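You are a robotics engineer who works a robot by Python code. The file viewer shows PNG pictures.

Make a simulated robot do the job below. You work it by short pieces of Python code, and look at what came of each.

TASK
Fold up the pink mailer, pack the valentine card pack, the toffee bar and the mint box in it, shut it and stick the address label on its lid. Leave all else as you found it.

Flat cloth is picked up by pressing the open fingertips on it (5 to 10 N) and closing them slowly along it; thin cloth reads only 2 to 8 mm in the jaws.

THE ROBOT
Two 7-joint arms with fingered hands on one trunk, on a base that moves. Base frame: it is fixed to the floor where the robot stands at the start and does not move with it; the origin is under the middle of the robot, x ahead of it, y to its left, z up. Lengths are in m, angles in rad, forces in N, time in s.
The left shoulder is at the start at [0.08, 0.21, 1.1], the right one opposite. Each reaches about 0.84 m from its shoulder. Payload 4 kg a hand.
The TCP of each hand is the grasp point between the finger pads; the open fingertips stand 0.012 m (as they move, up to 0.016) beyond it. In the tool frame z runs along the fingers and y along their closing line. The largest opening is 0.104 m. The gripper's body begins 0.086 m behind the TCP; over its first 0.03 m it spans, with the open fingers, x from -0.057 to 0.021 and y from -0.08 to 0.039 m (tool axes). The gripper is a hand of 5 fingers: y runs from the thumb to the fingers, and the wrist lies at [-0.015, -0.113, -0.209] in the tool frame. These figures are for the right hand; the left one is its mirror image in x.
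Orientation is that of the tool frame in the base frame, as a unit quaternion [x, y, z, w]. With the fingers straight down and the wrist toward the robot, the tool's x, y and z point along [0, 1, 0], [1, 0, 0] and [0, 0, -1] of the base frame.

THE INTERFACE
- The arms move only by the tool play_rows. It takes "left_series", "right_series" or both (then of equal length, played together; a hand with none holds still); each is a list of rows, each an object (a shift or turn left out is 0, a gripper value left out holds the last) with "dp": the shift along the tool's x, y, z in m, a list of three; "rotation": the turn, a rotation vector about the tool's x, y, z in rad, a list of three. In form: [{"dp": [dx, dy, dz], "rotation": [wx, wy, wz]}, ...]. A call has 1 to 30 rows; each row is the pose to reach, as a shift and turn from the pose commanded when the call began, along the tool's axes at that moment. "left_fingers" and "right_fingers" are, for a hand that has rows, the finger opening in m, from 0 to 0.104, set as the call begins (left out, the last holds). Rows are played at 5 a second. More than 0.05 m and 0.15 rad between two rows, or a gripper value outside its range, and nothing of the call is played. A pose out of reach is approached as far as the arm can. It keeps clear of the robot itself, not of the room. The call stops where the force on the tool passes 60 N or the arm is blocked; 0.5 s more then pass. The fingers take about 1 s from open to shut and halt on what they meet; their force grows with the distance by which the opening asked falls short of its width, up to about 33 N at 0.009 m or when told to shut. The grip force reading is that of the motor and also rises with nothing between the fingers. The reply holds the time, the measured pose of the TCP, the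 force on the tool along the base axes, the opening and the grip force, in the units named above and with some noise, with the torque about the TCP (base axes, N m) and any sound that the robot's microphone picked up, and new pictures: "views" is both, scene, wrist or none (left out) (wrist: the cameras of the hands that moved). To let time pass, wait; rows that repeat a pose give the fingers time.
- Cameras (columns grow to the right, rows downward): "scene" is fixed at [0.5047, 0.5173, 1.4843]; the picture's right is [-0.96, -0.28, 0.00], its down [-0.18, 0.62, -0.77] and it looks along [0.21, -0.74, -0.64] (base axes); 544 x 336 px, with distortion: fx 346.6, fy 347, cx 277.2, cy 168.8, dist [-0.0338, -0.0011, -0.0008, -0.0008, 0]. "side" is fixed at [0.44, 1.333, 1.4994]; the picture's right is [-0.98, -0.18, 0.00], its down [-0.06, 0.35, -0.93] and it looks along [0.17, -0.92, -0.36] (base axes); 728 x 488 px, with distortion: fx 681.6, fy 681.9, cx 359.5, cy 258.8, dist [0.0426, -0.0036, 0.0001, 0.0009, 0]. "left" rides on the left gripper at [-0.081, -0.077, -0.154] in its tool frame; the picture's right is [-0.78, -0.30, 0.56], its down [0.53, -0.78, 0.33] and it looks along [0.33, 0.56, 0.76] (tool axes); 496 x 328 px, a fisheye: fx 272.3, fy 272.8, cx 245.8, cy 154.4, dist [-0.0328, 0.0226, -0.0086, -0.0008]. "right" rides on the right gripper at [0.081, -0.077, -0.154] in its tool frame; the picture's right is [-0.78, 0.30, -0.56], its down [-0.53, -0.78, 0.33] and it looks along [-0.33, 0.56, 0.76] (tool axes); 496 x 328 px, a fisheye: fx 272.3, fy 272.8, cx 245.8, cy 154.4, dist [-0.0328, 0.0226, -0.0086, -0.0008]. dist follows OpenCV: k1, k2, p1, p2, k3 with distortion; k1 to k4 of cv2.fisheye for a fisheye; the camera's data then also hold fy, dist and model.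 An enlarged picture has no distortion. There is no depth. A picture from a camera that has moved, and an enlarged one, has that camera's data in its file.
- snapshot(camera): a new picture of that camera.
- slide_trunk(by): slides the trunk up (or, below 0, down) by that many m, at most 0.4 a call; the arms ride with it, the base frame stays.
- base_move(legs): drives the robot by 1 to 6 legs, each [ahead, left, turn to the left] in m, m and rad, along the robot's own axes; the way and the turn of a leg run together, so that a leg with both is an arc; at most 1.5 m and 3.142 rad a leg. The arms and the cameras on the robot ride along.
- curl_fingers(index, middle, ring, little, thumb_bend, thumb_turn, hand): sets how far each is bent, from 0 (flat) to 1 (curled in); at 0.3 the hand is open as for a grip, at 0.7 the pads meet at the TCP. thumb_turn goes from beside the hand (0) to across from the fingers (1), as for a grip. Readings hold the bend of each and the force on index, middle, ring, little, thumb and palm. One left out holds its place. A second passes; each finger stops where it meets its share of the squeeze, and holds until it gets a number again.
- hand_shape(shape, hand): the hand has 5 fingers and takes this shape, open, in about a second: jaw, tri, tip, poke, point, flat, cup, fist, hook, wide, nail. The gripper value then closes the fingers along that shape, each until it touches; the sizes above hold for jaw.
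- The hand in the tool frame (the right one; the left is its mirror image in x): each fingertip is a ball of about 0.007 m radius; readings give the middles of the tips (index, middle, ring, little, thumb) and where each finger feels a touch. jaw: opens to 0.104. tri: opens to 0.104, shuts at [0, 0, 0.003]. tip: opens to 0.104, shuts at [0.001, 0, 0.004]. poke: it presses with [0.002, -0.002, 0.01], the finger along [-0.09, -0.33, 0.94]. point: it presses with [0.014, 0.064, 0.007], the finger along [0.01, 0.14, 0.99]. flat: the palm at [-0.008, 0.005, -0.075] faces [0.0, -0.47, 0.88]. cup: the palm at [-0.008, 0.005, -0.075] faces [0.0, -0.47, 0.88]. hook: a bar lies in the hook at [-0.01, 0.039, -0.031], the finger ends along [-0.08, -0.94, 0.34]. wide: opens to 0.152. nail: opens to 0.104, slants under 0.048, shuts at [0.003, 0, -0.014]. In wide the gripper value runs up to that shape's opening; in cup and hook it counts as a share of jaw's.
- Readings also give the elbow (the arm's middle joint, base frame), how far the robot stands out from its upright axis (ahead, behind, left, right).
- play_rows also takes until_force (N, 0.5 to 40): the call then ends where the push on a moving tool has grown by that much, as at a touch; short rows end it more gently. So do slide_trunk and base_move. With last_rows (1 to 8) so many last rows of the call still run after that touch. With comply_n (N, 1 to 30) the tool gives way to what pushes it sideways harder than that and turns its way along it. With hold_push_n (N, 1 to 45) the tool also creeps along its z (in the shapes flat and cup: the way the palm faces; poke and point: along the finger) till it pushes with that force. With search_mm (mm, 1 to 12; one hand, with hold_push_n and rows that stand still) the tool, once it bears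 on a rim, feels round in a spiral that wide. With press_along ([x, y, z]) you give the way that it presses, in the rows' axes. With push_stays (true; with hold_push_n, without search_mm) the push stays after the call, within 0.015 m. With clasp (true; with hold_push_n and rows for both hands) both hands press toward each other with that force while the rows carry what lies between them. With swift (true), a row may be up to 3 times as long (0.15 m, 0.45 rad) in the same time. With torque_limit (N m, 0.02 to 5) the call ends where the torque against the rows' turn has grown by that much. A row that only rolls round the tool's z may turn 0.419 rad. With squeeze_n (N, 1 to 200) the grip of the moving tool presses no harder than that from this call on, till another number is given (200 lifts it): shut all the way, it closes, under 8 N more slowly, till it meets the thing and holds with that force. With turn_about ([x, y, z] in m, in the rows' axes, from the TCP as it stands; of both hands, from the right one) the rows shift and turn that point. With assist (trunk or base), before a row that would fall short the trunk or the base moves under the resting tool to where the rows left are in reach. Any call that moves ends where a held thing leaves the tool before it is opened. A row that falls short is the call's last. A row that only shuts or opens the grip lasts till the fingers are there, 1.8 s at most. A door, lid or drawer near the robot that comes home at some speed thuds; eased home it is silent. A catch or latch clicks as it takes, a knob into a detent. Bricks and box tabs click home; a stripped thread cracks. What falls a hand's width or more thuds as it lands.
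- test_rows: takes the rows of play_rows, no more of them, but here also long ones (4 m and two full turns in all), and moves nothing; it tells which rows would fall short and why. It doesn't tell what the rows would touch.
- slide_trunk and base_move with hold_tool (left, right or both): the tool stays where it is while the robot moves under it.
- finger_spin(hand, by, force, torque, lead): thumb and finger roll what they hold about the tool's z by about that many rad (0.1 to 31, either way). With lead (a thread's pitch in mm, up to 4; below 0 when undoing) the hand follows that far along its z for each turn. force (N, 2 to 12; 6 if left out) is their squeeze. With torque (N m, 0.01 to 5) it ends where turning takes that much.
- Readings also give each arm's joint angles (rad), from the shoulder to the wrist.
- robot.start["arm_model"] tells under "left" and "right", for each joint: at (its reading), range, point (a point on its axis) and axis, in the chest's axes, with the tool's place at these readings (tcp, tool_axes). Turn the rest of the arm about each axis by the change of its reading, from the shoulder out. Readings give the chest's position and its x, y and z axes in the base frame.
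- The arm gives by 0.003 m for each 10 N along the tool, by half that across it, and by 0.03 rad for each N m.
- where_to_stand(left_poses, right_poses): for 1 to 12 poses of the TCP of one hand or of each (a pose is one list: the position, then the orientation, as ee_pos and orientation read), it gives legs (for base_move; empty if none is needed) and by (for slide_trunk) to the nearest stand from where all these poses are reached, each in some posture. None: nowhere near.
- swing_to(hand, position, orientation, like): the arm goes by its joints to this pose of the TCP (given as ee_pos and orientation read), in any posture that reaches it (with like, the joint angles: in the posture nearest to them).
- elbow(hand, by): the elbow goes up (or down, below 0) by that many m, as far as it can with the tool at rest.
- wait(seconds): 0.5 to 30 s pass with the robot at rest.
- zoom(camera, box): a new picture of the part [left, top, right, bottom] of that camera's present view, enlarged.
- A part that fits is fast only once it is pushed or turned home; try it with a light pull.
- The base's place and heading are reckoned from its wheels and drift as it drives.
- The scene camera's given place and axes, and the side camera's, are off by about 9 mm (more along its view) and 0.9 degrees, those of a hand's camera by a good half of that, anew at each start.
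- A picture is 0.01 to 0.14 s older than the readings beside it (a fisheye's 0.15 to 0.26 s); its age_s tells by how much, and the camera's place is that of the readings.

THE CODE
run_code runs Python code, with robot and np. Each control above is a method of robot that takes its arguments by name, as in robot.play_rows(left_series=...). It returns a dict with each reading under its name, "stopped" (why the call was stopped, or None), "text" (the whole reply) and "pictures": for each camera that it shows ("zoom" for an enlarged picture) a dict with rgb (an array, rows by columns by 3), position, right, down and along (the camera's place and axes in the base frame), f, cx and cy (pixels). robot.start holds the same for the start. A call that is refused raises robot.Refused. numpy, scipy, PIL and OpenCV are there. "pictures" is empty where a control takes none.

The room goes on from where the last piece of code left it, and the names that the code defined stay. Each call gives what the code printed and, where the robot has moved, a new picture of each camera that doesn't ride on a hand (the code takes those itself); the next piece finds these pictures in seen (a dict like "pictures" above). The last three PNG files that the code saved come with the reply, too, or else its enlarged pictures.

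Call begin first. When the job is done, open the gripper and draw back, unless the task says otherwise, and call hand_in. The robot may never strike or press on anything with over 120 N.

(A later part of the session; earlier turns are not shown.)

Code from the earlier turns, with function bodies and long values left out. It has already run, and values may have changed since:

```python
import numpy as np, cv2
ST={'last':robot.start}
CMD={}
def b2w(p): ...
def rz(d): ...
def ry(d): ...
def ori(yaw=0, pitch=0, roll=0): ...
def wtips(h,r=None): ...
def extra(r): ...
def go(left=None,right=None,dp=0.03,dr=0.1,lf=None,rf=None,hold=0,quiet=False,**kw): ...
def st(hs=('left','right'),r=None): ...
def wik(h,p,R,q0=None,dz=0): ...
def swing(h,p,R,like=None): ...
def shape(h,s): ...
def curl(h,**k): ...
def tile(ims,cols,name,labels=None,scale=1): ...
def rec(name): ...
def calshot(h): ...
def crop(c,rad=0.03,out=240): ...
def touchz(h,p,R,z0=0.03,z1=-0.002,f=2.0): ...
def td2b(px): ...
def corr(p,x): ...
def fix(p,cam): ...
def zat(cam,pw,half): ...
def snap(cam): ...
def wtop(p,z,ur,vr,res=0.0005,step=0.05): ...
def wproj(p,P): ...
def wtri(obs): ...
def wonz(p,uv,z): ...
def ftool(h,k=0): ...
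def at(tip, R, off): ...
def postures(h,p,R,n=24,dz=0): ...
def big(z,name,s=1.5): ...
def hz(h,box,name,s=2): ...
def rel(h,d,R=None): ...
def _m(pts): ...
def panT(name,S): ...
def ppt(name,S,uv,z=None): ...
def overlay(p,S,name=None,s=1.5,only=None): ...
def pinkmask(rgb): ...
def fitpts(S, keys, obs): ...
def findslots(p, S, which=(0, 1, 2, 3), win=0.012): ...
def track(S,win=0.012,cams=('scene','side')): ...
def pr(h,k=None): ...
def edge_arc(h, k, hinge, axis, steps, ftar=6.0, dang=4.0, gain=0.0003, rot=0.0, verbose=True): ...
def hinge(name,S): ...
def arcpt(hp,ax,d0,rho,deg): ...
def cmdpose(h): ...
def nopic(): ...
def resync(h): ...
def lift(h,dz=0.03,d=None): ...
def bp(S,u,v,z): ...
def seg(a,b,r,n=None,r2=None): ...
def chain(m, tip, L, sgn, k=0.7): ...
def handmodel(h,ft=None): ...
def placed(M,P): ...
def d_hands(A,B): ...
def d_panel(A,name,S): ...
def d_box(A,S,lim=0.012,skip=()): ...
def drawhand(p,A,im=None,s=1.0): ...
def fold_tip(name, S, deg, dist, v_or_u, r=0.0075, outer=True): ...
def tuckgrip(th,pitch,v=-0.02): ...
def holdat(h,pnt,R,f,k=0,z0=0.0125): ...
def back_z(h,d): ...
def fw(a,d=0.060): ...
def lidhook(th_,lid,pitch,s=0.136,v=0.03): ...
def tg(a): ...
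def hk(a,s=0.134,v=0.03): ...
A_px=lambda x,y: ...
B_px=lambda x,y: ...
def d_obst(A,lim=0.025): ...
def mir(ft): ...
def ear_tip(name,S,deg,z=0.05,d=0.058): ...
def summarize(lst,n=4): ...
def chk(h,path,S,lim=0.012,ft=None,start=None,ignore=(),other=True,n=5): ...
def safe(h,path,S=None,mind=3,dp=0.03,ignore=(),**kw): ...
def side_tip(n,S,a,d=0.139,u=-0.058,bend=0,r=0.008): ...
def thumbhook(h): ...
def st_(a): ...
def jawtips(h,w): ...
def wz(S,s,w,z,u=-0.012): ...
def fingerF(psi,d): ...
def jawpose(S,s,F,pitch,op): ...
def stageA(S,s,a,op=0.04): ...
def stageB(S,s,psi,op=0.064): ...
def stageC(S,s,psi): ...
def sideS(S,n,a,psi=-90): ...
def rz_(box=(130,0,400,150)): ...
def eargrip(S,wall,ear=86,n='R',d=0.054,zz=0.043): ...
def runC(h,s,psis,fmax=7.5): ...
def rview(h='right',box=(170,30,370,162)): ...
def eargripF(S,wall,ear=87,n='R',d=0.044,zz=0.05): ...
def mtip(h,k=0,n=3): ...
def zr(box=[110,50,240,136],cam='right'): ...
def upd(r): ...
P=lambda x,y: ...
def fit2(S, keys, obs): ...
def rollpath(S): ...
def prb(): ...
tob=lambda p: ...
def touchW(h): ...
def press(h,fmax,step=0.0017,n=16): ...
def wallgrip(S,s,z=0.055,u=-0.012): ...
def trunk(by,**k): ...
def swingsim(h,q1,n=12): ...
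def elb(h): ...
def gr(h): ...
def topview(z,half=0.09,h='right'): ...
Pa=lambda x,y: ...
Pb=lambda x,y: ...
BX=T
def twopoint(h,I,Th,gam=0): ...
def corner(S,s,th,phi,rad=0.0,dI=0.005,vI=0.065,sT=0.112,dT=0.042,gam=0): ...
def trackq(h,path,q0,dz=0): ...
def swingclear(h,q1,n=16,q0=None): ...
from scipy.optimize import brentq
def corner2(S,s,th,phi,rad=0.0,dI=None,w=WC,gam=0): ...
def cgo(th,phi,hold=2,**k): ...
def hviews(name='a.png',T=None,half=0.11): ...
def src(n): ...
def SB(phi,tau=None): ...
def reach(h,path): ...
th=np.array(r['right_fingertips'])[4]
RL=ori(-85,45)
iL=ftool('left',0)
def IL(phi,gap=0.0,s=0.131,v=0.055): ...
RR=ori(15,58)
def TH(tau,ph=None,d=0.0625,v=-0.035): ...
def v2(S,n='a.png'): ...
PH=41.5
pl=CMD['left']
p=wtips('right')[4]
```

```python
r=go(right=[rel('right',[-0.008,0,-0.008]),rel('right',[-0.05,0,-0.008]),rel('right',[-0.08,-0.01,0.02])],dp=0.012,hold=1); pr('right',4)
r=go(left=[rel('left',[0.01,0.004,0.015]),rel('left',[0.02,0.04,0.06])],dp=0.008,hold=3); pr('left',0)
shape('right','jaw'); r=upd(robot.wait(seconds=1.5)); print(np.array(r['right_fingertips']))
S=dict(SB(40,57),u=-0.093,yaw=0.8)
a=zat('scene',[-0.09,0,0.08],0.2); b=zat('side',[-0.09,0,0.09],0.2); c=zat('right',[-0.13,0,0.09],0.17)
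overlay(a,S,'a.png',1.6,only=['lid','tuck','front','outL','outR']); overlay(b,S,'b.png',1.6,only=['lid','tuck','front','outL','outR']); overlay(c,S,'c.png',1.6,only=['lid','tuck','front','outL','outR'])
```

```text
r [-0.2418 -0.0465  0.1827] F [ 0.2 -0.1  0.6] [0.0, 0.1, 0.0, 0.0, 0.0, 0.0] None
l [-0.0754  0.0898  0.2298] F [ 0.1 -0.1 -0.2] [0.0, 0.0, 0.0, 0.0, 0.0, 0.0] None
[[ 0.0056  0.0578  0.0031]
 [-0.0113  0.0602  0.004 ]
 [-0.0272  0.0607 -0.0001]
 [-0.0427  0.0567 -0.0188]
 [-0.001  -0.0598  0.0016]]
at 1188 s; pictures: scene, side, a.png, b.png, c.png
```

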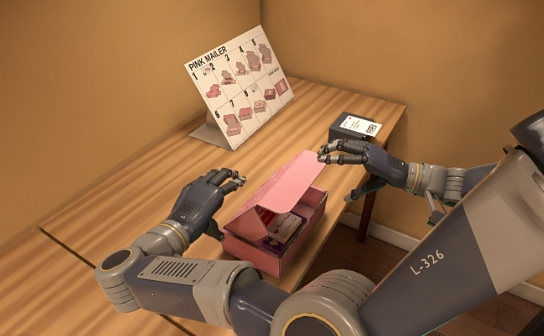

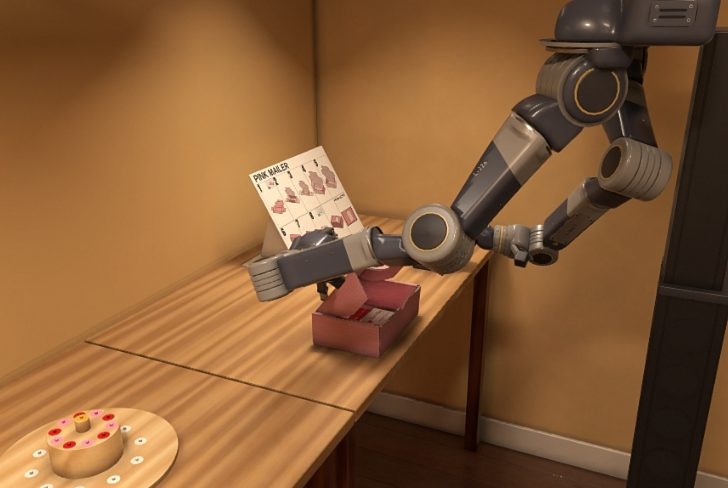

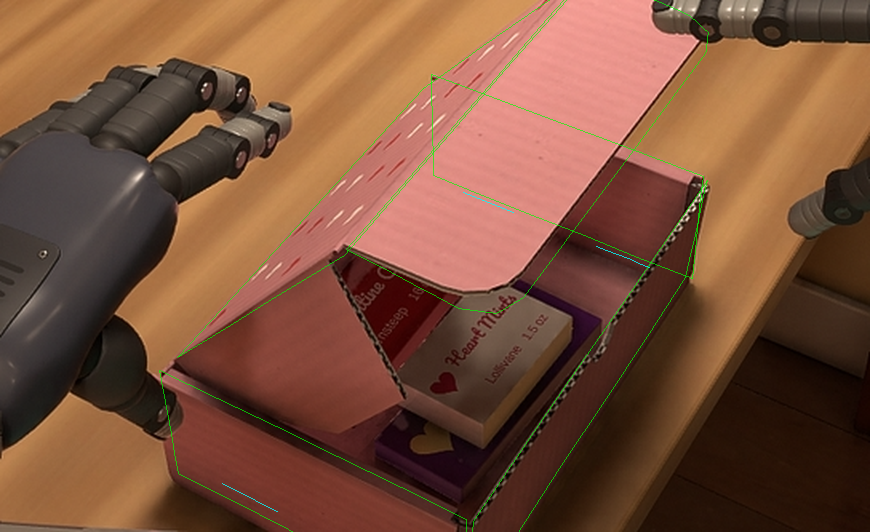

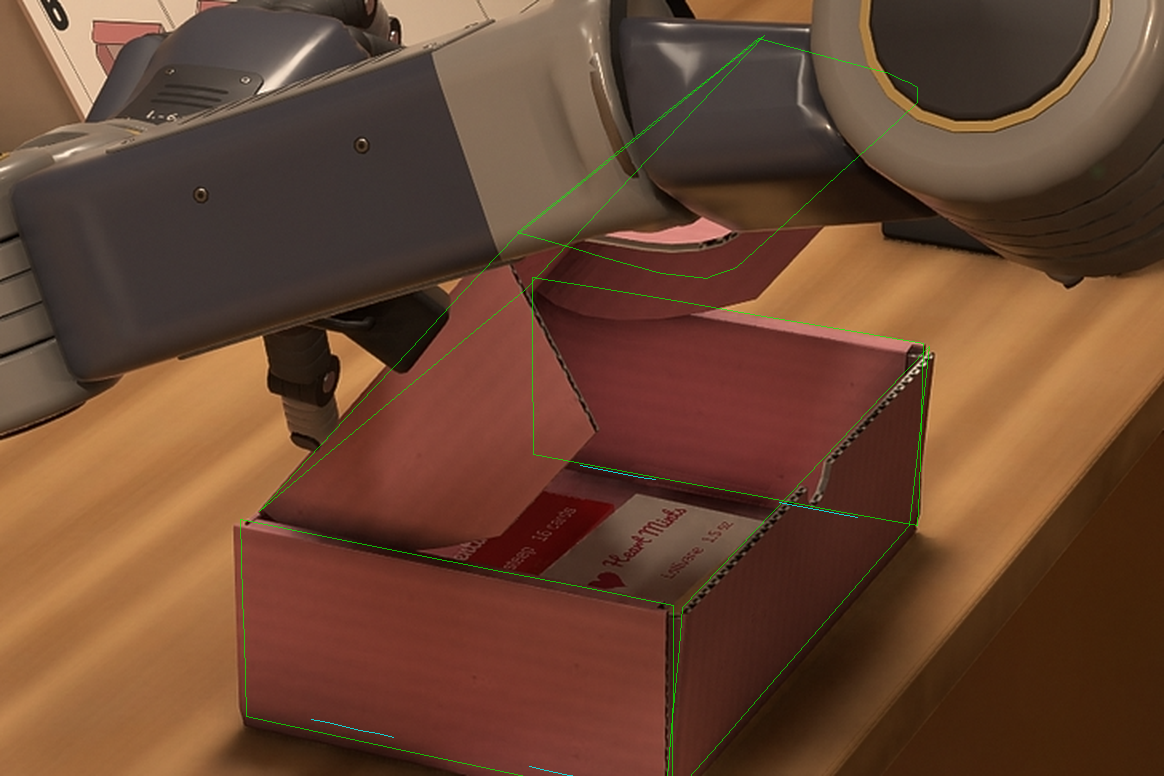

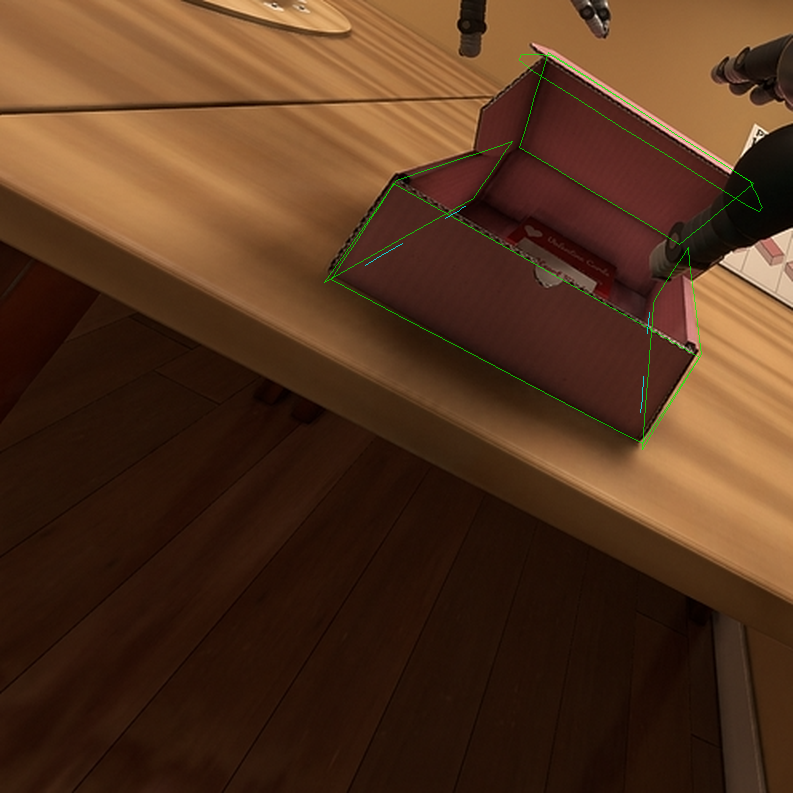

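```python
BX.update(u=-0.092,v=-0.004,yaw=0.5,tuck=46); S=SB(39.5)
ftL=jawtips('left',0.104); iL=ftL[0]; tL=ftL[4]
def blockpose(gap=0.0,z=0.058,tilt=15,dv=0.0):
    R=ry(tilt)*ori(-90,0)
    e=R.apply(iL-tL); R=rz(BX['yaw']-90-np.degrees(np.arctan2(e[1],e[0])))*R
    return at(bp(BX,0.0785+0.0072+gap,dv,z),R,(iL+tL)/2)
B=blockpose(); print(np.round(tob(B[0]+B[1].apply(ftL)),4), np.round(B[1].apply([0,0,1]),2))
pL=[(np.array([-0.02,0.08,0.235]),ry(8)*ori(-88,22)),(B[0]+[0.025,0.01,0.12],B[1]),blockpose(0.02),blockpose(0.002)]
print(reach('left',pL),chk('left',pL,S,lim=0.02,ft=ftL))
WG=0.056; ftR=jawtips('right',WG); tR=ftR[4]; mR=ftR[1]
def cgrip(phi,tau,d=0.040,gapF=0.004,out=0.0,v=0.0):
    T=SB(phi,tau); Th=ppt('tuck',T,(0.298+d,v),z=-0.0075-out)
    def P(pit): return at(Th,ori(BX['yaw'],pit),tR)
    Rl,tl=panT('lid',T)
    def f(pit):
        p,R=P(pit); return -Rl.inv().apply(p+R.apply(mR)-tl)[2]-0.007-gapF
    pit=brentq(f,phi+tau-90-85,phi+tau-90-10); p,R=P(pit)
    return (p,R),pit,0.298-Rl.inv().apply(p+R.apply(mR)-tl)[0]
seq=[(40,46),(41,60),(44,75),(49,90),(55,100),(60,104),(64,103),(68,100),(70,98)]
ML=placed(handmodel('left',ftL),B); MR=handmodel('right',ftR)
for ph,ta in seq:
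    P,pit,e=cgrip(ph,ta); A=placed(MR,P)
    print(ph,ta,round(pit),round(e,3),np.round(tob(P[0]+P[1].apply(tR)),4),'tip',np.round(tob(ppt('tuck',SB(ph,ta),(0.3657,0),z=0)),4),d_hands(A,ML),d_box(A,SB(ph,ta),0.008))
print(reach('right',[rel('right',[0,0,0.06]),cgrip(40,46,out=0.04)[0]]+[cgrip(*s)[0] for s in seq]))
print('wall inner top',np.round(tob(ppt('front',S,(-0.149,0))),4))
```

```text
[[ 0.0857 -0.0595  0.0583]
 [ 0.1021 -0.0591  0.0539]
 [ 0.1194 -0.0586  0.0528]
 [ 0.137  -0.0592  0.0622]
 [ 0.0857  0.0595  0.0577]] [-0.26 -0.02 -0.97]
r2 joint 4 at its end  0.054/0.209 [(1, 'thumb', 'back'), (2, 'index', 'back'), (4, 'index', 'lid'), (4, 'thumb', 'lid'), (18, 'middle', 'back')]
40 46 -20 0.028 [-0.0571  0.      0.2002] tip [-0.0853  0.      0.1947] (41, np.str_('index'), np.str_('cam')) [(0, 'thumb', 'tuck'), (3, 'index', 'lid'), (4, 'middle', 'lid'), (7, 'ring', 'lid')]
41 60 -12 0.03 [-0.0608 -0.      0.188 ] tip [-0.0866 -0.      0.1754] (44, np.str_('index'), np.str_('cam')) [(0, 'thumb', 'tuck'), (3, 'index', 'lid'), (3, 'middle', 'lid'), (6, 'ring', 'lid')]
44 75 -2 0.033 [-0.0649  0.      0.17  ] tip [-0.0856 -0.      0.1501] (50, np.str_('index'), np.str_('cam')) [(-1, 'thumb', 'tuck'), (3, 'index', 'lid'), (3, 'middle', 'lid'), (6, 'ring', 'lid')]
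49 90 7 0.04 [-0.0676 -0.      0.1479] tip [-0.0802 -0.      0.1221] (59, np.str_('index'), np.str_('cam')) [(0, 'thumb', 'tuck'), (3, 'index', 'lid'), (3, 'middle', 'lid'), (6, 'ring', 'lid')]
55 100 14 0.046 [-0.0692 -0.      0.1275] tip [-0.0742 -0.      0.0992] (70, np.str_('index'), np.str_('cam')) [(-1, 'thumb', 'tuck'), (3, 'index', 'lid'), (3, 'middle', 'lid'), (6, 'ring', 'lid')]
60 104 19 0.049 [-0.0709  0.      0.113 ] tip [-0.0714  0.      0.0844] (79, np.str_('index'), np.str_('cam')) [(0, 'thumb', 'tuck'), (3, 'index', 'lid'), (4, 'middle', 'lid'), (6, 'ring', 'lid')]
64 103 23 0.048 [-0.0739  0.      0.1029] tip [-0.0729  0.      0.0742] (85, np.str_('middle'), np.str_('palm')) [(0, 'thumb', 'tuck'), (3, 'index', 'lid'), (4, 'middle', 'lid'), (6, 'ring', 'lid')]
68 100 27 0.046 [-0.0775  0.      0.0931] tip [-0.076   0.      0.0645] (91, np.str_('middle'), np.str_('palm')) [(0, 'thumb', 'tuck'), (3, 'index', 'lid'), (3, 'middle', 'lid'), (6, 'ring', 'lid')]
70 98 29 0.045 [-0.0794  0.      0.0883] tip [-0.0779 -0.      0.0596] (94, np.str_('middle'), np.str_('palm')) [(0, 'thumb', 'tuck'), (3, 'index', 'lid'), (3, 'middle', 'lid'), (6, 'ring', 'lid'), (6, 'thumb', 'front')]
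r2 the arm would meet the robot's body 0.106/1.71
wall inner top [-0.0806 -0.      0.0739]
at 1188 s; pictures: scene, side
```

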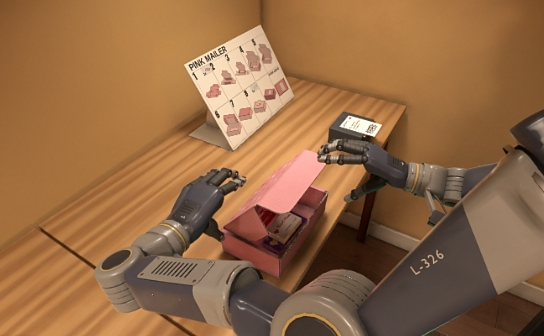

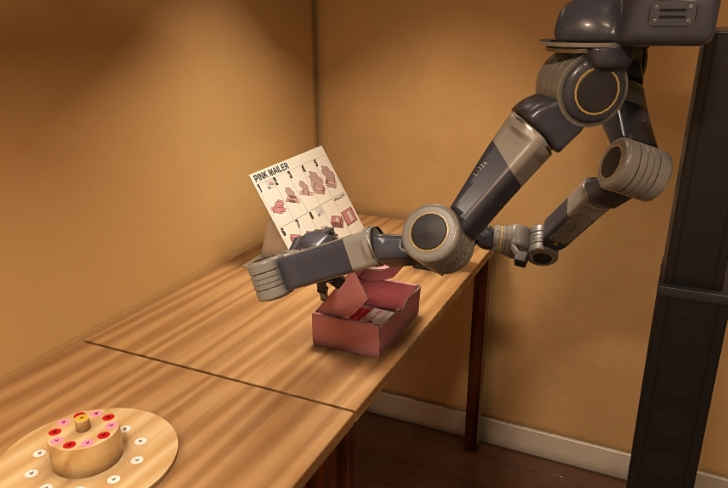

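```python
am=robot.start['arm_model']['right']
print({k:(v if k!='joints' else None) for k,v in am.items()} if isinstance(am,dict) else am)
st(); print(b2w(np.array(ST['last']['right_elbow'])),b2w(np.array(ST['last']['left_elbow'])))
P=cgrip(40,46,out=0.04)[0]
print(postures('right',*P))
print(postures('right',*cgrip(70,98)[0]))
```

```text
{'at': [1.60239, 1.25245, -0.50073, 1.8216, 1.42541, -2.01202, -0.05079], 'range': [[-1.8675, 1.8675], [-1.15192, 2.16421], [-2.56563, 2.56563], [0.03491, 2.56563], [-2.86234, 2.86234], [-2.00713, 2.00713], [-3.00197, 3.00197]], 'point': [[0.0782, -0.2075, 0.0707], [0.0783, -0.2076, 0.0007], [0.0756, -0.2931, -0.0273], [0.06, -0.4869, -0.1093], [0.1027, -0.4712, -0.0224], [0.197, -0.48, 0.1583], [0.2392, -0.4801, 0.1024]], 'axis': [[0.0016, -0.0021, -1.0], [-0.9995, 0.0315, -0.0016], [-0.0295, -0.95, -0.311], [-0.8823, -0.1215, 0.4548], [0.4624, -0.0431, 0.8856], [-0.0407, -0.9988, -0.0273], [0.6035, -0.0027, -0.7974]], 'slides': [False, False, False, False, False, False, False], 'tcp': [0.3109, -0.4657, -0.0508], 'tool_axes': [[0.0001, 1.0, -0.0033], [1.0, -0.0001, 0.0021], [0.0021, -0.0033, -1.0]]}
left t 1188.4 p [-0.073   0.134   0.1905] err [ 0.1 -0.1 -0.5] rerr [-0.001  0.004 -0.004] F [-0.5  0.4  0.9] w 0.1034 ff [0.1, 0.0, 0.1, 0.0, 0.1, 0.0] q [0.585, 0.798, -0.862, 0.517, 2.039, -1.592, -1.962]
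right t 1188.4 p [-0.2137 -0.0391  0.2002] err [0.5 0.2 1.1] rerr [0.003 0.005 0.001] F [0.2 0.5 0.5] w 0.1035 ff [0.1, 0.0, 0.0, 0.1, 0.0, 0.0] q [1.293, -0.974, -0.401, 1.621, 1.613, -1.232, -2.508]
[-0.6037  0.026   0.4224] [-0.3608  0.3289  0.3541]
[(np.float64(0.6287080367883351), array([ 0.0327,  1.4706, -1.9369,  0.9001, -1.3258,  1.2983, -2.3245]), array([-0.2257, -0.2431,  0.5535])), (np.float64(0.2568174617869581), array([-0.0472,  1.0083, -0.8774,  0.9001, -2.3528,  1.7503, -2.4479]), array([-0.2766, -0.2186,  0.4055])), (np.float64(0.252312952924703), array([-0.7751,  1.0352,  0.9595,  0.8991, -0.773 , -1.7548,  0.0651]), array([-0.3545, -0.0264,  0.4127])), (np.float64(0.2249730407078403), array([-0.7454,  1.0027,  0.8586,  0.899 , -0.6816, -1.7822,  0.0964]), array([-0.3528, -0.0367,  0.4033])), (np.float64(0.1964899877445887), array([-0.7046,  0.968 ,  0.7353,  0.899 , -0.5718, -1.8106,  0.1368]), array([-0.35  , -0.0497,  0.3935])), (np.float64(0.18142199959698324), array([-0.1635,  0.9262, -0.5488,  0.8986,  0.5038, -1.8257,  0.59  ]), array([-0.2957, -0.1878,  0.3823])), (np.float64(0.17481438082739098), array([-0.6631,  0.9407,  0.621 ,  0.8989, -0.4718, -1.8323,  0.1758]), array([-0.347 , -0.0621,  0.3859])), (np.float64(0.16334511829503184), array([-0.209 ,  0.9068, -0.436 ,  0.8986,  0.4088, -1.8438,  0.5519]), array([-0.3019, -0.1764,  0.377 ])), (np.float64(0.1537401047598319), array([-0.6067,  0.9132,  0.4774,  0.8989, -0.3486, -1.8534,  0.2261]), array([-0.3425, -0.0779,  0.3784])), (np.float64(0.1400786586101046), array([-0.5513,  0.8942,  0.3448,  0.8988, -0.2367, -1.8671,  0.2735]), array([-0.3378, -0.0926,  0.3734])), (np.float64(0.13524142387974658), array([-0.5227,  0.8871,  0.2784,  0.8988, -0.1812, -1.8719,  0.2974]), array([-0.3352, -0.0999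,  0.3715])), (np.float64(0.13425357969958474), array([-0.3349,  0.8774, -0.1441,  0.8986,  0.167 , -1.8729,  0.4496]), array([-0.3168, -0.1459,  0.3691])), (np.float64(0.13180705221115363), array([-0.4947,  0.8817,  0.2143,  0.8988, -0.128 , -1.8753,  0.3205]), array([-0.3327, -0.107 ,  0.3701])), (np.float64(0.12913492987703123), array([-0.394 ,  0.8739, -0.0118,  0.8987,  0.0583, -1.878 ,  0.4022]), array([-0.323 , -0.1316,  0.3681])), (np.float64(0.12850971309744064), array([-0.4379,  0.8751,  0.0862,  0.8987, -0.0223, -1.8786,  0.3668]), array([-0.3273, -0.121 ,  0.3684])), (np.float64(4.766635974817746e-10), array([-0.5735,  0.9003,  0.3958,  0.9002,  2.8623,  1.8631, -2.8861]), array([-0.3398, -0.0869,  0.375 ]))]
[(np.float64(1.1086022100893915), array([-0.445 , -0.0433, -0.3544,  1.4127, -1.182 , -0.7784,  1.425 ]), array([-0.5498, -0.234 ,  0.2775])), (np.float64(1.1082686455412836), array([-0.4246, -0.0437, -0.3736,  1.4127, -1.1828, -0.7776,  1.4245]), array([-0.5501, -0.2338,  0.2775])), (np.float64(1.1045023690527083), array([-0.2531, -0.0474, -0.5348,  1.4126, -1.1896, -0.7695,  1.4199]), array([-0.5521, -0.2318,  0.2775])), (np.float64(1.1010069539681926), array([-0.1454, -0.0509, -0.6348,  1.4127, -1.1946, -0.7636,  1.4164]), array([-0.5535, -0.2303,  0.2776])), (np.float64(1.0989182962600132), array([-0.0933, -0.053 , -0.6829,  1.4126, -1.1973, -0.7604,  1.4147]), array([-0.5543, -0.2295,  0.2776])), (np.float64(1.0700722203915403), array([ 0.2811, -0.0818, -1.012 ,  1.4127, -1.2272, -0.7248,  1.3949]), array([-0.5626, -0.2205,  0.2782])), (np.float64(0.9146911984806223), array([-0.1705, -0.0506, -0.6114,  1.4125,  1.9476,  0.7645, -1.7239]), array([-0.5533, -0.2307,  0.2776])), (np.float64(0.9079204043286146), array([-0.3221, -0.0462, -0.47  ,  1.4126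,  1.9544,  0.7725, -1.7194]), array([-0.5514, -0.2327,  0.2775])), (np.float64(0.9020049682616564), array([-0.4783, -0.0433, -0.3228,  1.4126,  1.9603,  0.7795, -1.7153]), array([-0.5496, -0.2344,  0.2775])), (np.float64(0.8907350433298409), array([-0.8151, -0.0411, -0.0032,  1.4126,  1.9716,  0.7928, -1.7075]), array([-0.5463, -0.2376,  0.2775])), (np.float64(0.780259433812883), array([ 0.8784, -0.3717, -1.2353,  1.4129, -1.4917, -0.4236,  1.2764]), array([-0.6119, -0.1371,  0.299 ])), (np.float64(0.7332127358059559), array([-1.1343, -0.0427,  0.3002,  1.4128, -1.1592, -0.8053,  1.4409]), array([-0.543 , -0.2405,  0.2775])), (np.float64(0.5920760161089621), array([ 1.0446, -0.5598, -1.1461,  1.4126,  1.3756,  0.2216, -1.8271]), array([-0.6229, -0.0788,  0.3261])), (np.float64(0.5847675051563754), array([-1.2827, -0.0458,  0.4399,  1.4127,  1.9878,  0.8117, -1.6961]), array([-0.5414, -0.2421,  0.2776])), (np.float64(0.45693941491160994), array([ 1.1603, -0.695 , -1.0623,  1.4127,  0.6983,  0.0872, -1.3228]), array([-0.619 , -0.0373,  0.3516])), (np.float64(0.4519236546691503), array([ 1.1647, -0.7   , -1.0589,  1.4127,  0.6391,  0.0836, -1.2702]), array([-0.6187, -0.0358,  0.3526])), (np.float64(0.4175730258675163), array([-1.4499, -0.0499,  0.5965,  1.4128, -1.1466, -0.8201,  1.4501]), array([-0.5391, -0.2439,  0.2776])), (np.float64(0.41026246009980327), array([ 1.2014, -0.7417, -1.03  ,  1.4129, -0.0283,  0.0684, -0.6576]), array([-0.6152, -0.0235,  0.3615])), (np.float64(0.1210444479885977), array([ 1.2239, -0.7669, -1.0122,  1.4125,  2.6827, -0.0761,  2.8809]), array([-0.6126, -0.0161,  0.367 ])), (np.float64(2.220446049250313e-16), array([ 1.6505, -1.1519, -0.6352,  1.4125,  1.3569, -0.5715, -2.6906]), array([-0.5123,  0.0673,  0.4681]))]
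at 1188 s; pictures: none, as the robot has not moved
```

```python
def cg(phi,tau,pit,d=0.040,out=0.0,v=0.0,yaw=0):
    T=SB(phi,tau); Th=ppt('tuck',T,(0.298+d,v),z=-0.0075-out)
    return at(Th,ori(BX['yaw']+yaw,pit),tR)
seq=[(40,46,8),(41,60,9),(44,75,11),(49,90,14),(55,100,18),(60,104,21),(64,103,24),(68,100,27),(70,98,28)]
fin=at(bp(BX,-0.03,0,0.083),ori(0,0),mR)
for du in (0,0.06,0.1):
  for dz in (0,-0.06):
    sh=lambda P:(P[0]-[du,0,0],P[1])
    o=[]
    for tilt in (5,15):
        ps=postures('left',*sh(blockpose(tilt=tilt)),n=10,dz=dz); o.append(round(float(ps[0][0]),2) if ps else None)
    for P in (cg(*seq[0],out=0.04),cg(*seq[-1]),fin):
        ps=postures('right',*sh(P),n=10,dz=dz); o.append((round(float(ps[0][0]),2),np.round(ps[0][1],1).tolist()) if ps else None)
    print(du,dz,o)
print(trackq('right',[cg(*s) for s in seq],np.array([-0.3,0.4,-0.4,1.2,-1,-1,1.2])))
```

```text
0 0 [None, None, (0.65, [-0.8, 0.3, 0.2, 1.7, -0.5, -1.4, 0.5]), (1.11, [-0.4, -0.0, -0.4, 1.4, -1.2, -0.8, 1.4]), (0.92, [-0.6, 0.2, -0.1, 1.4, -0.4, -1.1, 0.8])]
0 -0.06 [None, None, (0.51, [-0.9, 0.5, 0.4, 1.8, -0.5, -1.5, 0.3]), (0.94, [-0.1, -0.1, -0.7, 1.6, -1.0, -0.9, 1.1]), (0.74, [-0.7, 0.2, -0.0, 1.6, -0.4, -1.3, 0.7])]
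0.06 0 [0.34, None, (0.55, [-0.7, 0.2, -0.1, 1.9, -0.5, -1.5, 0.6]), (0.97, [-0.5, -0.2, -0.4, 1.5, -1.3, -0.9, 1.5]), (0.86, [-0.5, 0.0, -0.3, 1.6, -0.5, -1.1, 0.9])]
0.06 -0.06 [0.64, 0.25, (0.38, [-0.9, 0.3, 0.1, 2.0, -0.5, -1.6, 0.5]), (0.84, [-0.4, -0.2, -0.5, 1.7, 2.0, 0.9, -1.9]), (0.67, [-0.6, 0.0, -0.3, 1.7, -0.5, -1.3, 0.8])]
0.1 0 [0.67, 0.32, (0.49, [-0.6, 0.1, -0.2, 2.0, -0.5, -1.5, 0.7]), (0.9, [-0.6, -0.3, -0.4, 1.6, -1.3, -1.0, 1.6]), (0.86, [-0.0, -0.1, -0.8, 1.6, -0.6, -1.1, 1.0])]
0.1 -0.06 [0.7, 0.64, (0.3, [-0.8, 0.2, -0.0, 2.1, -0.6, -1.7, 0.6]), (0.79, [-0.3, -0.3, -0.6, 1.8, 1.9, 1.0, -1.8]), (0.73, [0.7, -0.4, -1.3, 1.8, -0.7, -1.1, 0.6])]
[(np.float64(0.7144002713449686), array([-0.2946,  0.2681, -0.4031,  1.6626, -0.3865, -1.2927,  0.6936]), array([-0.4627, -0.204 ,  0.2821])), (np.float64(0.7646532020930412), array([-0.295 ,  0.2302, -0.4098,  1.6547, -0.4208, -1.2425,  0.7202]), array([-0.4733, -0.2073,  0.28  ])), (np.float64(0.8479214870464051), array([-0.2966,  0.1751, -0.419 ,  1.6366, -0.4841, -1.1592,  0.7702]), array([-0.4889, -0.2121,  0.2777])), (np.float64(0.9581953870259132), array([-0.2996,  0.1154, -0.4278,  1.5986, -0.5804, -1.0489,  0.852 ]), array([-0.5059, -0.2173,  0.2762])), (np.float64(1.014569444857532), array([-0.3054,  0.0596, -0.4363,  1.5511, -0.7164, -0.9364,  0.9723]), array([-0.5218, -0.2223,  0.2758])), (np.float64(1.0572356102250422), array([-0.311 ,  0.0251, -0.4425,  1.5084, -0.836 , -0.8654,  1.0852]), array([-0.5316, -0.2255,  0.276 ])), (np.float64(1.0909649138401327), array([-0.3182, -0.0062, -0.4495,  1.4747, -0.9643, -0.817 ,  1.2056]), array([-0.5403, -0.2286,  0.2765])), (np.float64(1.1188063581742638), array([-0.3269, -0.0331, -0.4567,  1.4358, -1.1051, -0.784 ,  1.3421]), array([-0.5478, -0.2314,  0.2772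])), (np.float64(1.1102035870752631), array([-0.3306, -0.0417, -0.4596,  1.4166, -1.1599, -0.7756,  1.3985]), array([-0.5501, -0.2323,  0.2774]))]
at 1188 s; pictures: none, as the robot has not moved
```

```python
S=SB(39.5)
pR=[rel('right',[-0.02,-0.02,0.04]),(np.array([-0.22,-0.20,0.32]),ori(15,40))]
pL=[rel('left',[0.0,0.02,0.08])]
print(reach('right',pR),chk('right',pR,S,lim=0.03),reach('left',pL))
r=go(right=pR,left=pL,dp=0.025,hold=2); st()
tgt=(np.array([-0.20,-0.16,0.33]),ori(0,20))
ps=trackq('right',[tgt],np.array([-0.3,0.2,-0.4,1.7,-0.5,-1.2,0.7])); print(ps)
print(swingclear('right',ps[0][1]))
```

```text
ok [] ok
left t 1191.1 p [-0.073   0.1546  0.2709] err [ 0.1  0.5 -0.1] rerr [-0.002  0.004 -0.004] F [ 0.1 -0.2 -0.4] w 0.1034 ff [0.1, 0.0, 0.0, 0.1, 0.1, 0.0] q [0.735, 0.824, -0.887, 0.806, 2.037, -1.599, -1.71]
right t 1191.1 p [-0.2204 -0.2015  0.3199] err [-0.4 -1.5 -0.1] rerr [-0.002  0.002  0.002] F [-0.4 -0.4  0.5] w 0.1035 ff [0.0, 0.0, 0.0, 0.0, 0.0, 0.0] q [1.314, -0.698, -0.435, 2.325, 1.03, -1.3, -1.401]
[(np.float64(0.15602688964687994), array([-0.1397, -0.1791, -0.1211,  2.4096, -0.2349, -1.2557,  0.1988]), array([-0.5966, -0.2279,  0.2882]))]
((120, 'index', 'tuck', np.float64(0.93)), array([-0.26, -0.2 ,  0.26]), array([-0.2 , -0.16,  0.33]))
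at 1191 s; pictures: scene, side
```

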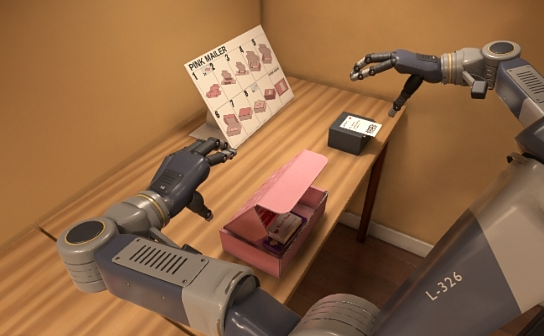

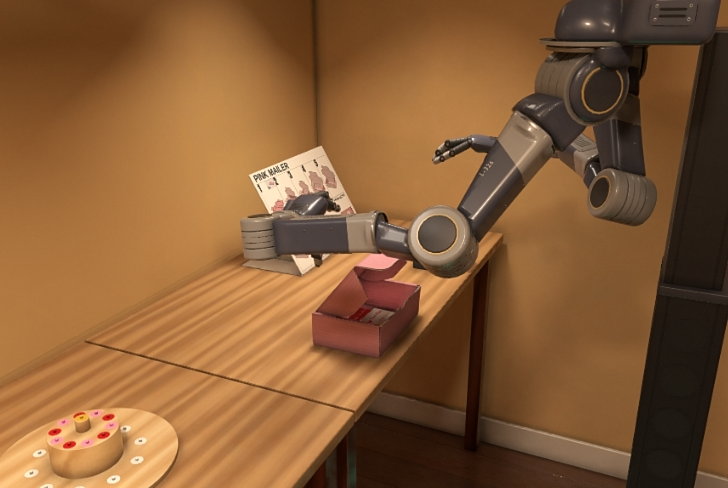

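```python
r=swing('right',*tgt,like=ps[0][1]); st('right')
pR=(np.array([-0.12,-0.10,0.30]),ori(0,15)); print(reach('right',pR),chk('right',pR,S,lim=0.04))
r=go(right=pR,rf=WG,hold=2)
r=upd(robot.base_move(legs=[[0.07,0,0]],hold_tool='both')); print(extra(r), r['stopped']); st()
print(b2w(np.array(r['chest position'])))
B=blockpose(tilt=8)
pL=[(np.array([-0.01,0.07,0.25]),ry(4)*ori(-88,22)),(B[0]+[0.025,0.01,0.12],B[1]),blockpose(0.02,tilt=8),blockpose(0.002,tilt=8)]
print(reach('left',pL),chk('left',pL,S,lim=0.02,ft=ftL))
print(reach('right',[cg(40,46,8,out=0.04)]+[cg(*s) for s in seq]+[fin]))
```

```text
right t 1193.9 p [-0.2008 -0.1589  0.3304] err [-0.8  1.1  0.4] rerr [0.001 0.001 0.003] F [-0.5 -0.1  0. ] w 0.1035 ff [0.0, 0.0, 0.0, 0.1, 0.0, 0.0] q [1.23, -0.695, -1.175, 2.416, -0.237, -1.107, -0.511]
ok []
[] None
left t 1198.0 p [-0.0728  0.1548  0.2707] err [ 0.3  0.7 -0.3] rerr [-0.004  0.004 -0.004] F [-0.9 -0.8  0.2] w 0.1034 ff [0.0, 0.0, 0.0, 0.1, 0.0, 0.0] q [0.995, 0.625, -0.96, 1.161, 1.929, -1.625, -1.59]
right t 1198.0 p [-0.1186 -0.0996  0.3011] err [1.4 0.4 1.1] rerr [-0.004 -0.     0.002] F [ 0.5 -0.4  0.7] w 0.055 ff [0.0, 0.0, 0.0, 0.1, 0.0, 0.0] q [1.194, -0.777, -1.326, 2.243, -0.543, -1.011, -0.309]
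[-0.5316 -0.0067  0.5754]
ok [(1, 'thumb', 'back'), (2, 'index', 'back'), (2, 'index', 'lid'), (2, 'thumb', 'lid'), (19, 'middle', 'back')]
ok
at 1198 s; pictures: scene, side
```

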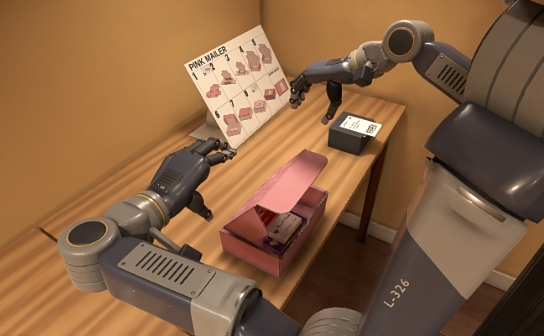

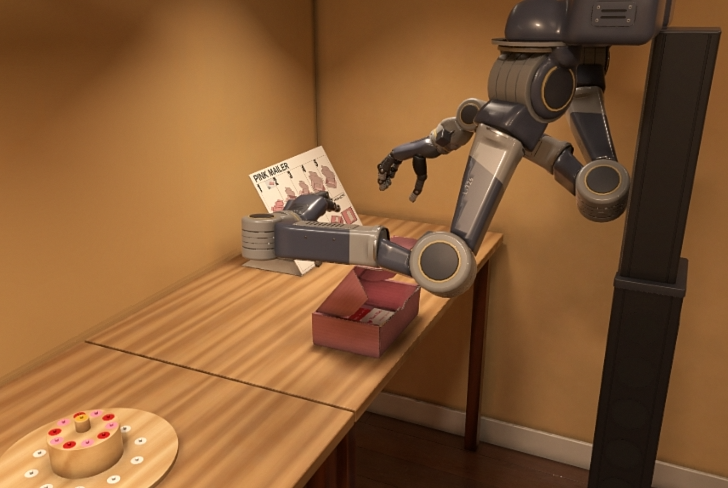

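```python
r=go(left=pL[:2],dp=0.025,hold=1); r=go(left=pL[2],dp=0.015,hold=1); pr('left')
for g in (0.008,0.004,0.002,0.0,-0.002):
    r=go(left=blockpose(g,tilt=8),dp=0.004,hold=2); print(g,end=' '); pr('left')
    ff=r['left_finger forces']
    if ff[0]>0.3 and ff[4]>0.3: break
print(touchW('left'),np.round(tob(wtips('left')),4))
r=go(right=cg(40,46,8,out=0.02),dp=0.015,hold=2); pr('right',4); print(np.array(r['right_fingertips']))
S=SB(39.5)
tile([overlay(zat('right',[-0.12,0,0.11],0.14),S,None,1.3,only=['lid','tuck','front','outL','outR']),overlay(zat('left',[-0.04,0,0.09],0.12),S,None,1.3,only=['lid','tuck','back','outL','outR'])],2,'a.png')
overlay(zat('side',[-0.09,0,0.11],0.2),S,'b.png',1.6,only=['lid','tuck','front','outL','outR'])
```

```text
l [ 0.015  -0.0041  0.0614] F [-0.3  0.3 -0.1] [0.0, 0.1, 0.0, 0.0, 0.0, 0.0] None
0.008 l [ 0.004  -0.0034  0.0605] F [-0.9 -0.1 -0.1] [0.0, 0.1, 0.0, 0.0, 0.0, 0.1] None
0.004 l [ 0.0006 -0.0037  0.0603] F [-0.3 -0.4 -0.4] [0.0, 0.0, 0.0, 0.0, 0.1, 0.0] None
0.002 l [-0.0011 -0.0029  0.0614] F [-0.6 -0.8  0.1] [0.1, 0.0, 0.0, 0.1, 0.0, 0.1] None
0.0 l [-0.0033 -0.0028  0.0602] F [ 0.2  0.1 -0.2] [0.0, 0.1, 0.0, 0.0, 0.1, 0.0] None
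-0.002 l [-0.0059 -0.0039  0.0618] F [ 0.8 -0.2 -0.5] [0.4, 0.0, 0.1, 0.0, 0.5, 0.1] [[-0.0125, 0.0576, 0.0029], None, None, None, [-0.0068, -0.0601, 0.0019]]
[array([ 0.076 , -0.0588,  0.0607]), None, None, None, array([0.0764, 0.0591, 0.0608])] [[ 0.0822 -0.0596  0.0595]
 [ 0.0987 -0.0594  0.0556]
 [ 0.1175 -0.0583  0.0576]
 [ 0.1341 -0.0542  0.0747]
 [ 0.0849  0.0593  0.0598]]
r [-0.1471 -0.0034  0.2196] F [-0.5  0.3  0.7] [0.0, 0.0, 0.0, 0.1, 0.0, 0.0] None
[[ 0.0055  0.0348  0.0041]
 [-0.0112  0.0353  0.004 ]
 [-0.028   0.0371 -0.0005]
 [-0.0431  0.0371 -0.012 ]
 [ 0.0006 -0.0364  0.0029]]
at 1212 s; pictures: scene, side, a.png, b.png
```

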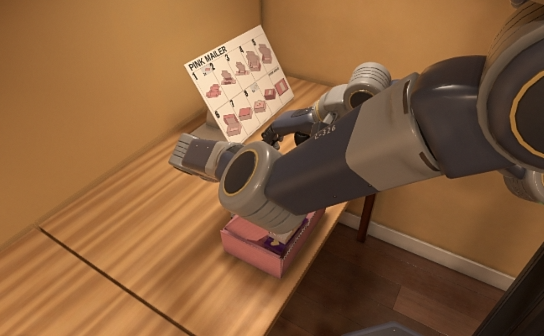

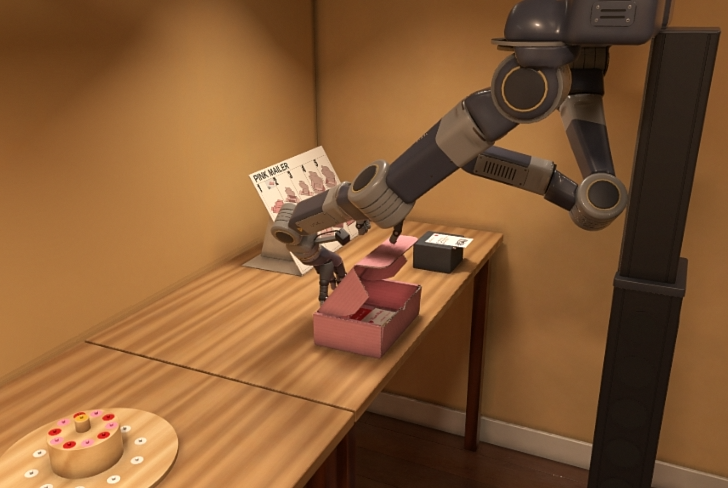

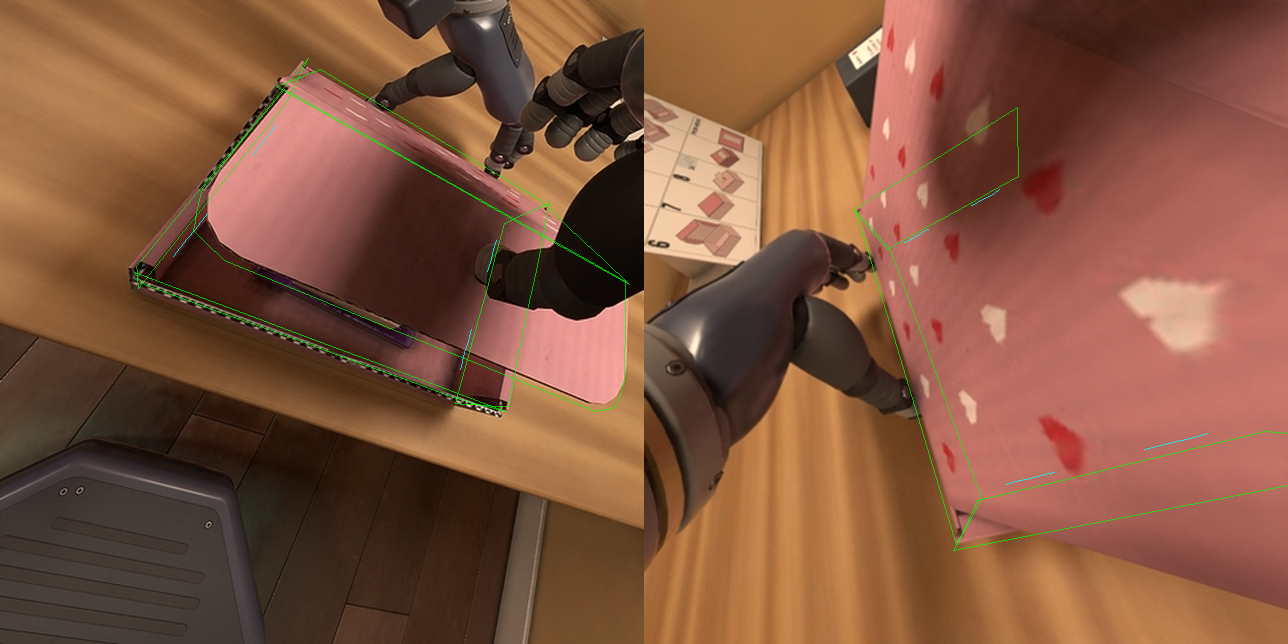

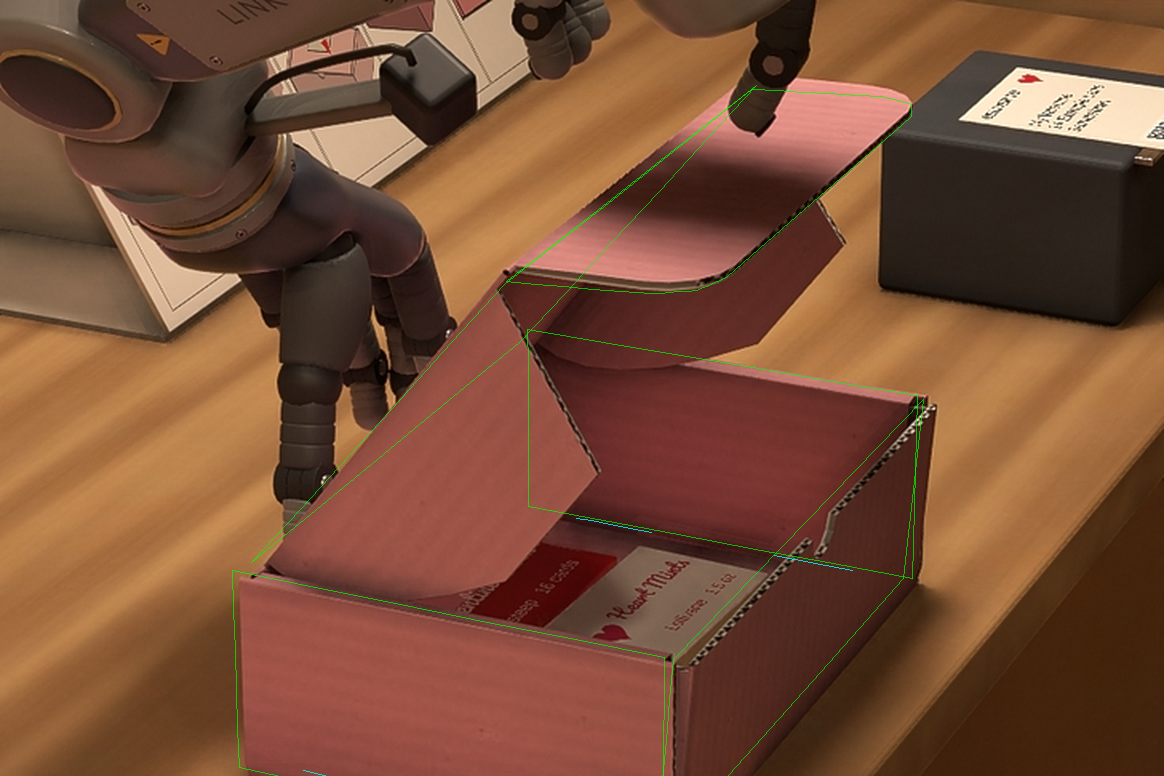

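```python
BX['u']=-0.093
seq=[(39,44,8),(40,52,8),(41,62,9),(43,72,11),(46,82,12),(49,90,14),(52,96,16),(55,100,18),(58,103,20)]
for s in seq:
    r=go(right=cg(*s),dp=0.006,hold=1); print(s,end=' '); pr('right',4); pr('left')
    if r['stopped'] or max(r['right_finger forces'])>12: break
S=SB(*s[:2])
def v3(S):
    overlay(zat('right',[-0.13,0,0.09],0.14),S,'a.png',1.3,only=['lid','tuck','front','outL','outR'])
    overlay(zat('side',[-0.11,0,0.09],0.17),S,'b.png',1.6,only=['lid','tuck','front','outL','outR'])
v3(S)
```

```text
(39, 44, 8) r [-0.1478 -0.0049  0.2029] F [-0.3  0.5  0.1] [0.0, 0.1, 0.0, 0.0, 0.3, 0.0] None
l [-0.0062 -0.0035  0.0617] F [-0.3  0.1  0.1] [0.0, 0.1, 0.1, 0.1, 0.0, 0.0] None
(40, 52, 8) r [-0.1523 -0.0038  0.1959] F [ 0.4 -0.4  1. ] [0.0, 0.0, 0.0, 0.0, 0.6, 0.1] [0.0037, -0.0397, 0.012]
l [-0.0062 -0.0039  0.0617] F [ 0.9 -0.2 -0.8] [0.0, 0.0, 0.0, 0.0, 0.0, 0.1] None
(41, 62, 9) r [-0.1539 -0.0038  0.1864] F [-0.7  0.6  1.7] [0.0, 0.0, 0.0, 0.0, 1.1, 0.1] [0.0038, -0.0406, 0.0114]
l [-0.0063 -0.0037  0.0617] F [-0.  -0.2 -0.2] [0.2, 0.0, 0.0, 0.0, 0.0, 0.0] None
(43, 72, 11) r [-0.1564 -0.0057  0.1752] F [-0.9 -0.9  1.2] [0.0, 0.1, 0.0, 0.0, 1.8, 0.0] [0.0018, -0.0382, 0.0111]
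l [-0.0064 -0.0038  0.0618] F [ 0.4 -0.3  0.1] [0.0, 0.0, 0.0, 0.0, 0.2, 0.1] None
(46, 82, 12) r [-0.1618 -0.0055  0.1594] F [-1.5 -0.8  1.3] [0.1, 0.0, 0.0, 0.0, 2.4, 0.0] [-0.0002, -0.0339, 0.0085]
l [-0.006  -0.005   0.0612] F [-0.3  0.   0.3] [0.1, 0.1, 0.1, 0.1, 0.1, 0.0] None
(49, 90, 14) r [-0.163  -0.0058  0.1494] F [-1.9 -1.   2.6] [0.1, 0.1, 0.0, 0.0, 3.1, 0.1] [0.0005, -0.032, 0.0079]
l [-0.006  -0.005   0.0612] F [-0.3 -0.1  0.2] [0.1, 0.0, 0.0, 0.0, 0.1, 0.1] None
(52, 96, 16) r [-0.1642 -0.0045  0.1362] F [-2.2 -1.6  2.3] [0.1, 0.0, 0.1, 0.0, 3.5, 0.0] [0.0, -0.0323, 0.0076]
l [-0.0061 -0.0051  0.0613] F [0.5 0.4 0.1] [0.0, 0.0, 0.1, 0.0, 0.2, 0.1] None
(55, 100, 18) r [-0.1642 -0.0053  0.1277] F [-2.4 -0.3  2. ] [0.1, 0.1, 0.1, 0.0, 2.8, 0.0] [-0.0003, -0.0307, 0.0071]
l [-0.0061 -0.0046  0.0608] F [0.1 0.  0.3] [0.4, 0.0, 0.0, 0.0, 0.0, 0.0] [[-0.0118, 0.0575, 0.0027], None, None, None, None]
(58, 103, 20) r [-0.1638 -0.0041  0.118 ] F [-2.9 -0.7  2.3] [0.1, 0.1, 0.0, 0.0, 3.7, 0.1] [0.0016, -0.0324, 0.0071]
l [-0.0061 -0.0046  0.0607] F [ 1.6 -0.2 -0.5] [0.7, 0.1, 0.0, 0.0, 0.4, 0.1] [[-0.0116, 0.0576, 0.0027], None, None, None, [-0.0068, -0.0599, 0.0039]]
at 1223 s; pictures: scene, side, a.png, b.png
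```

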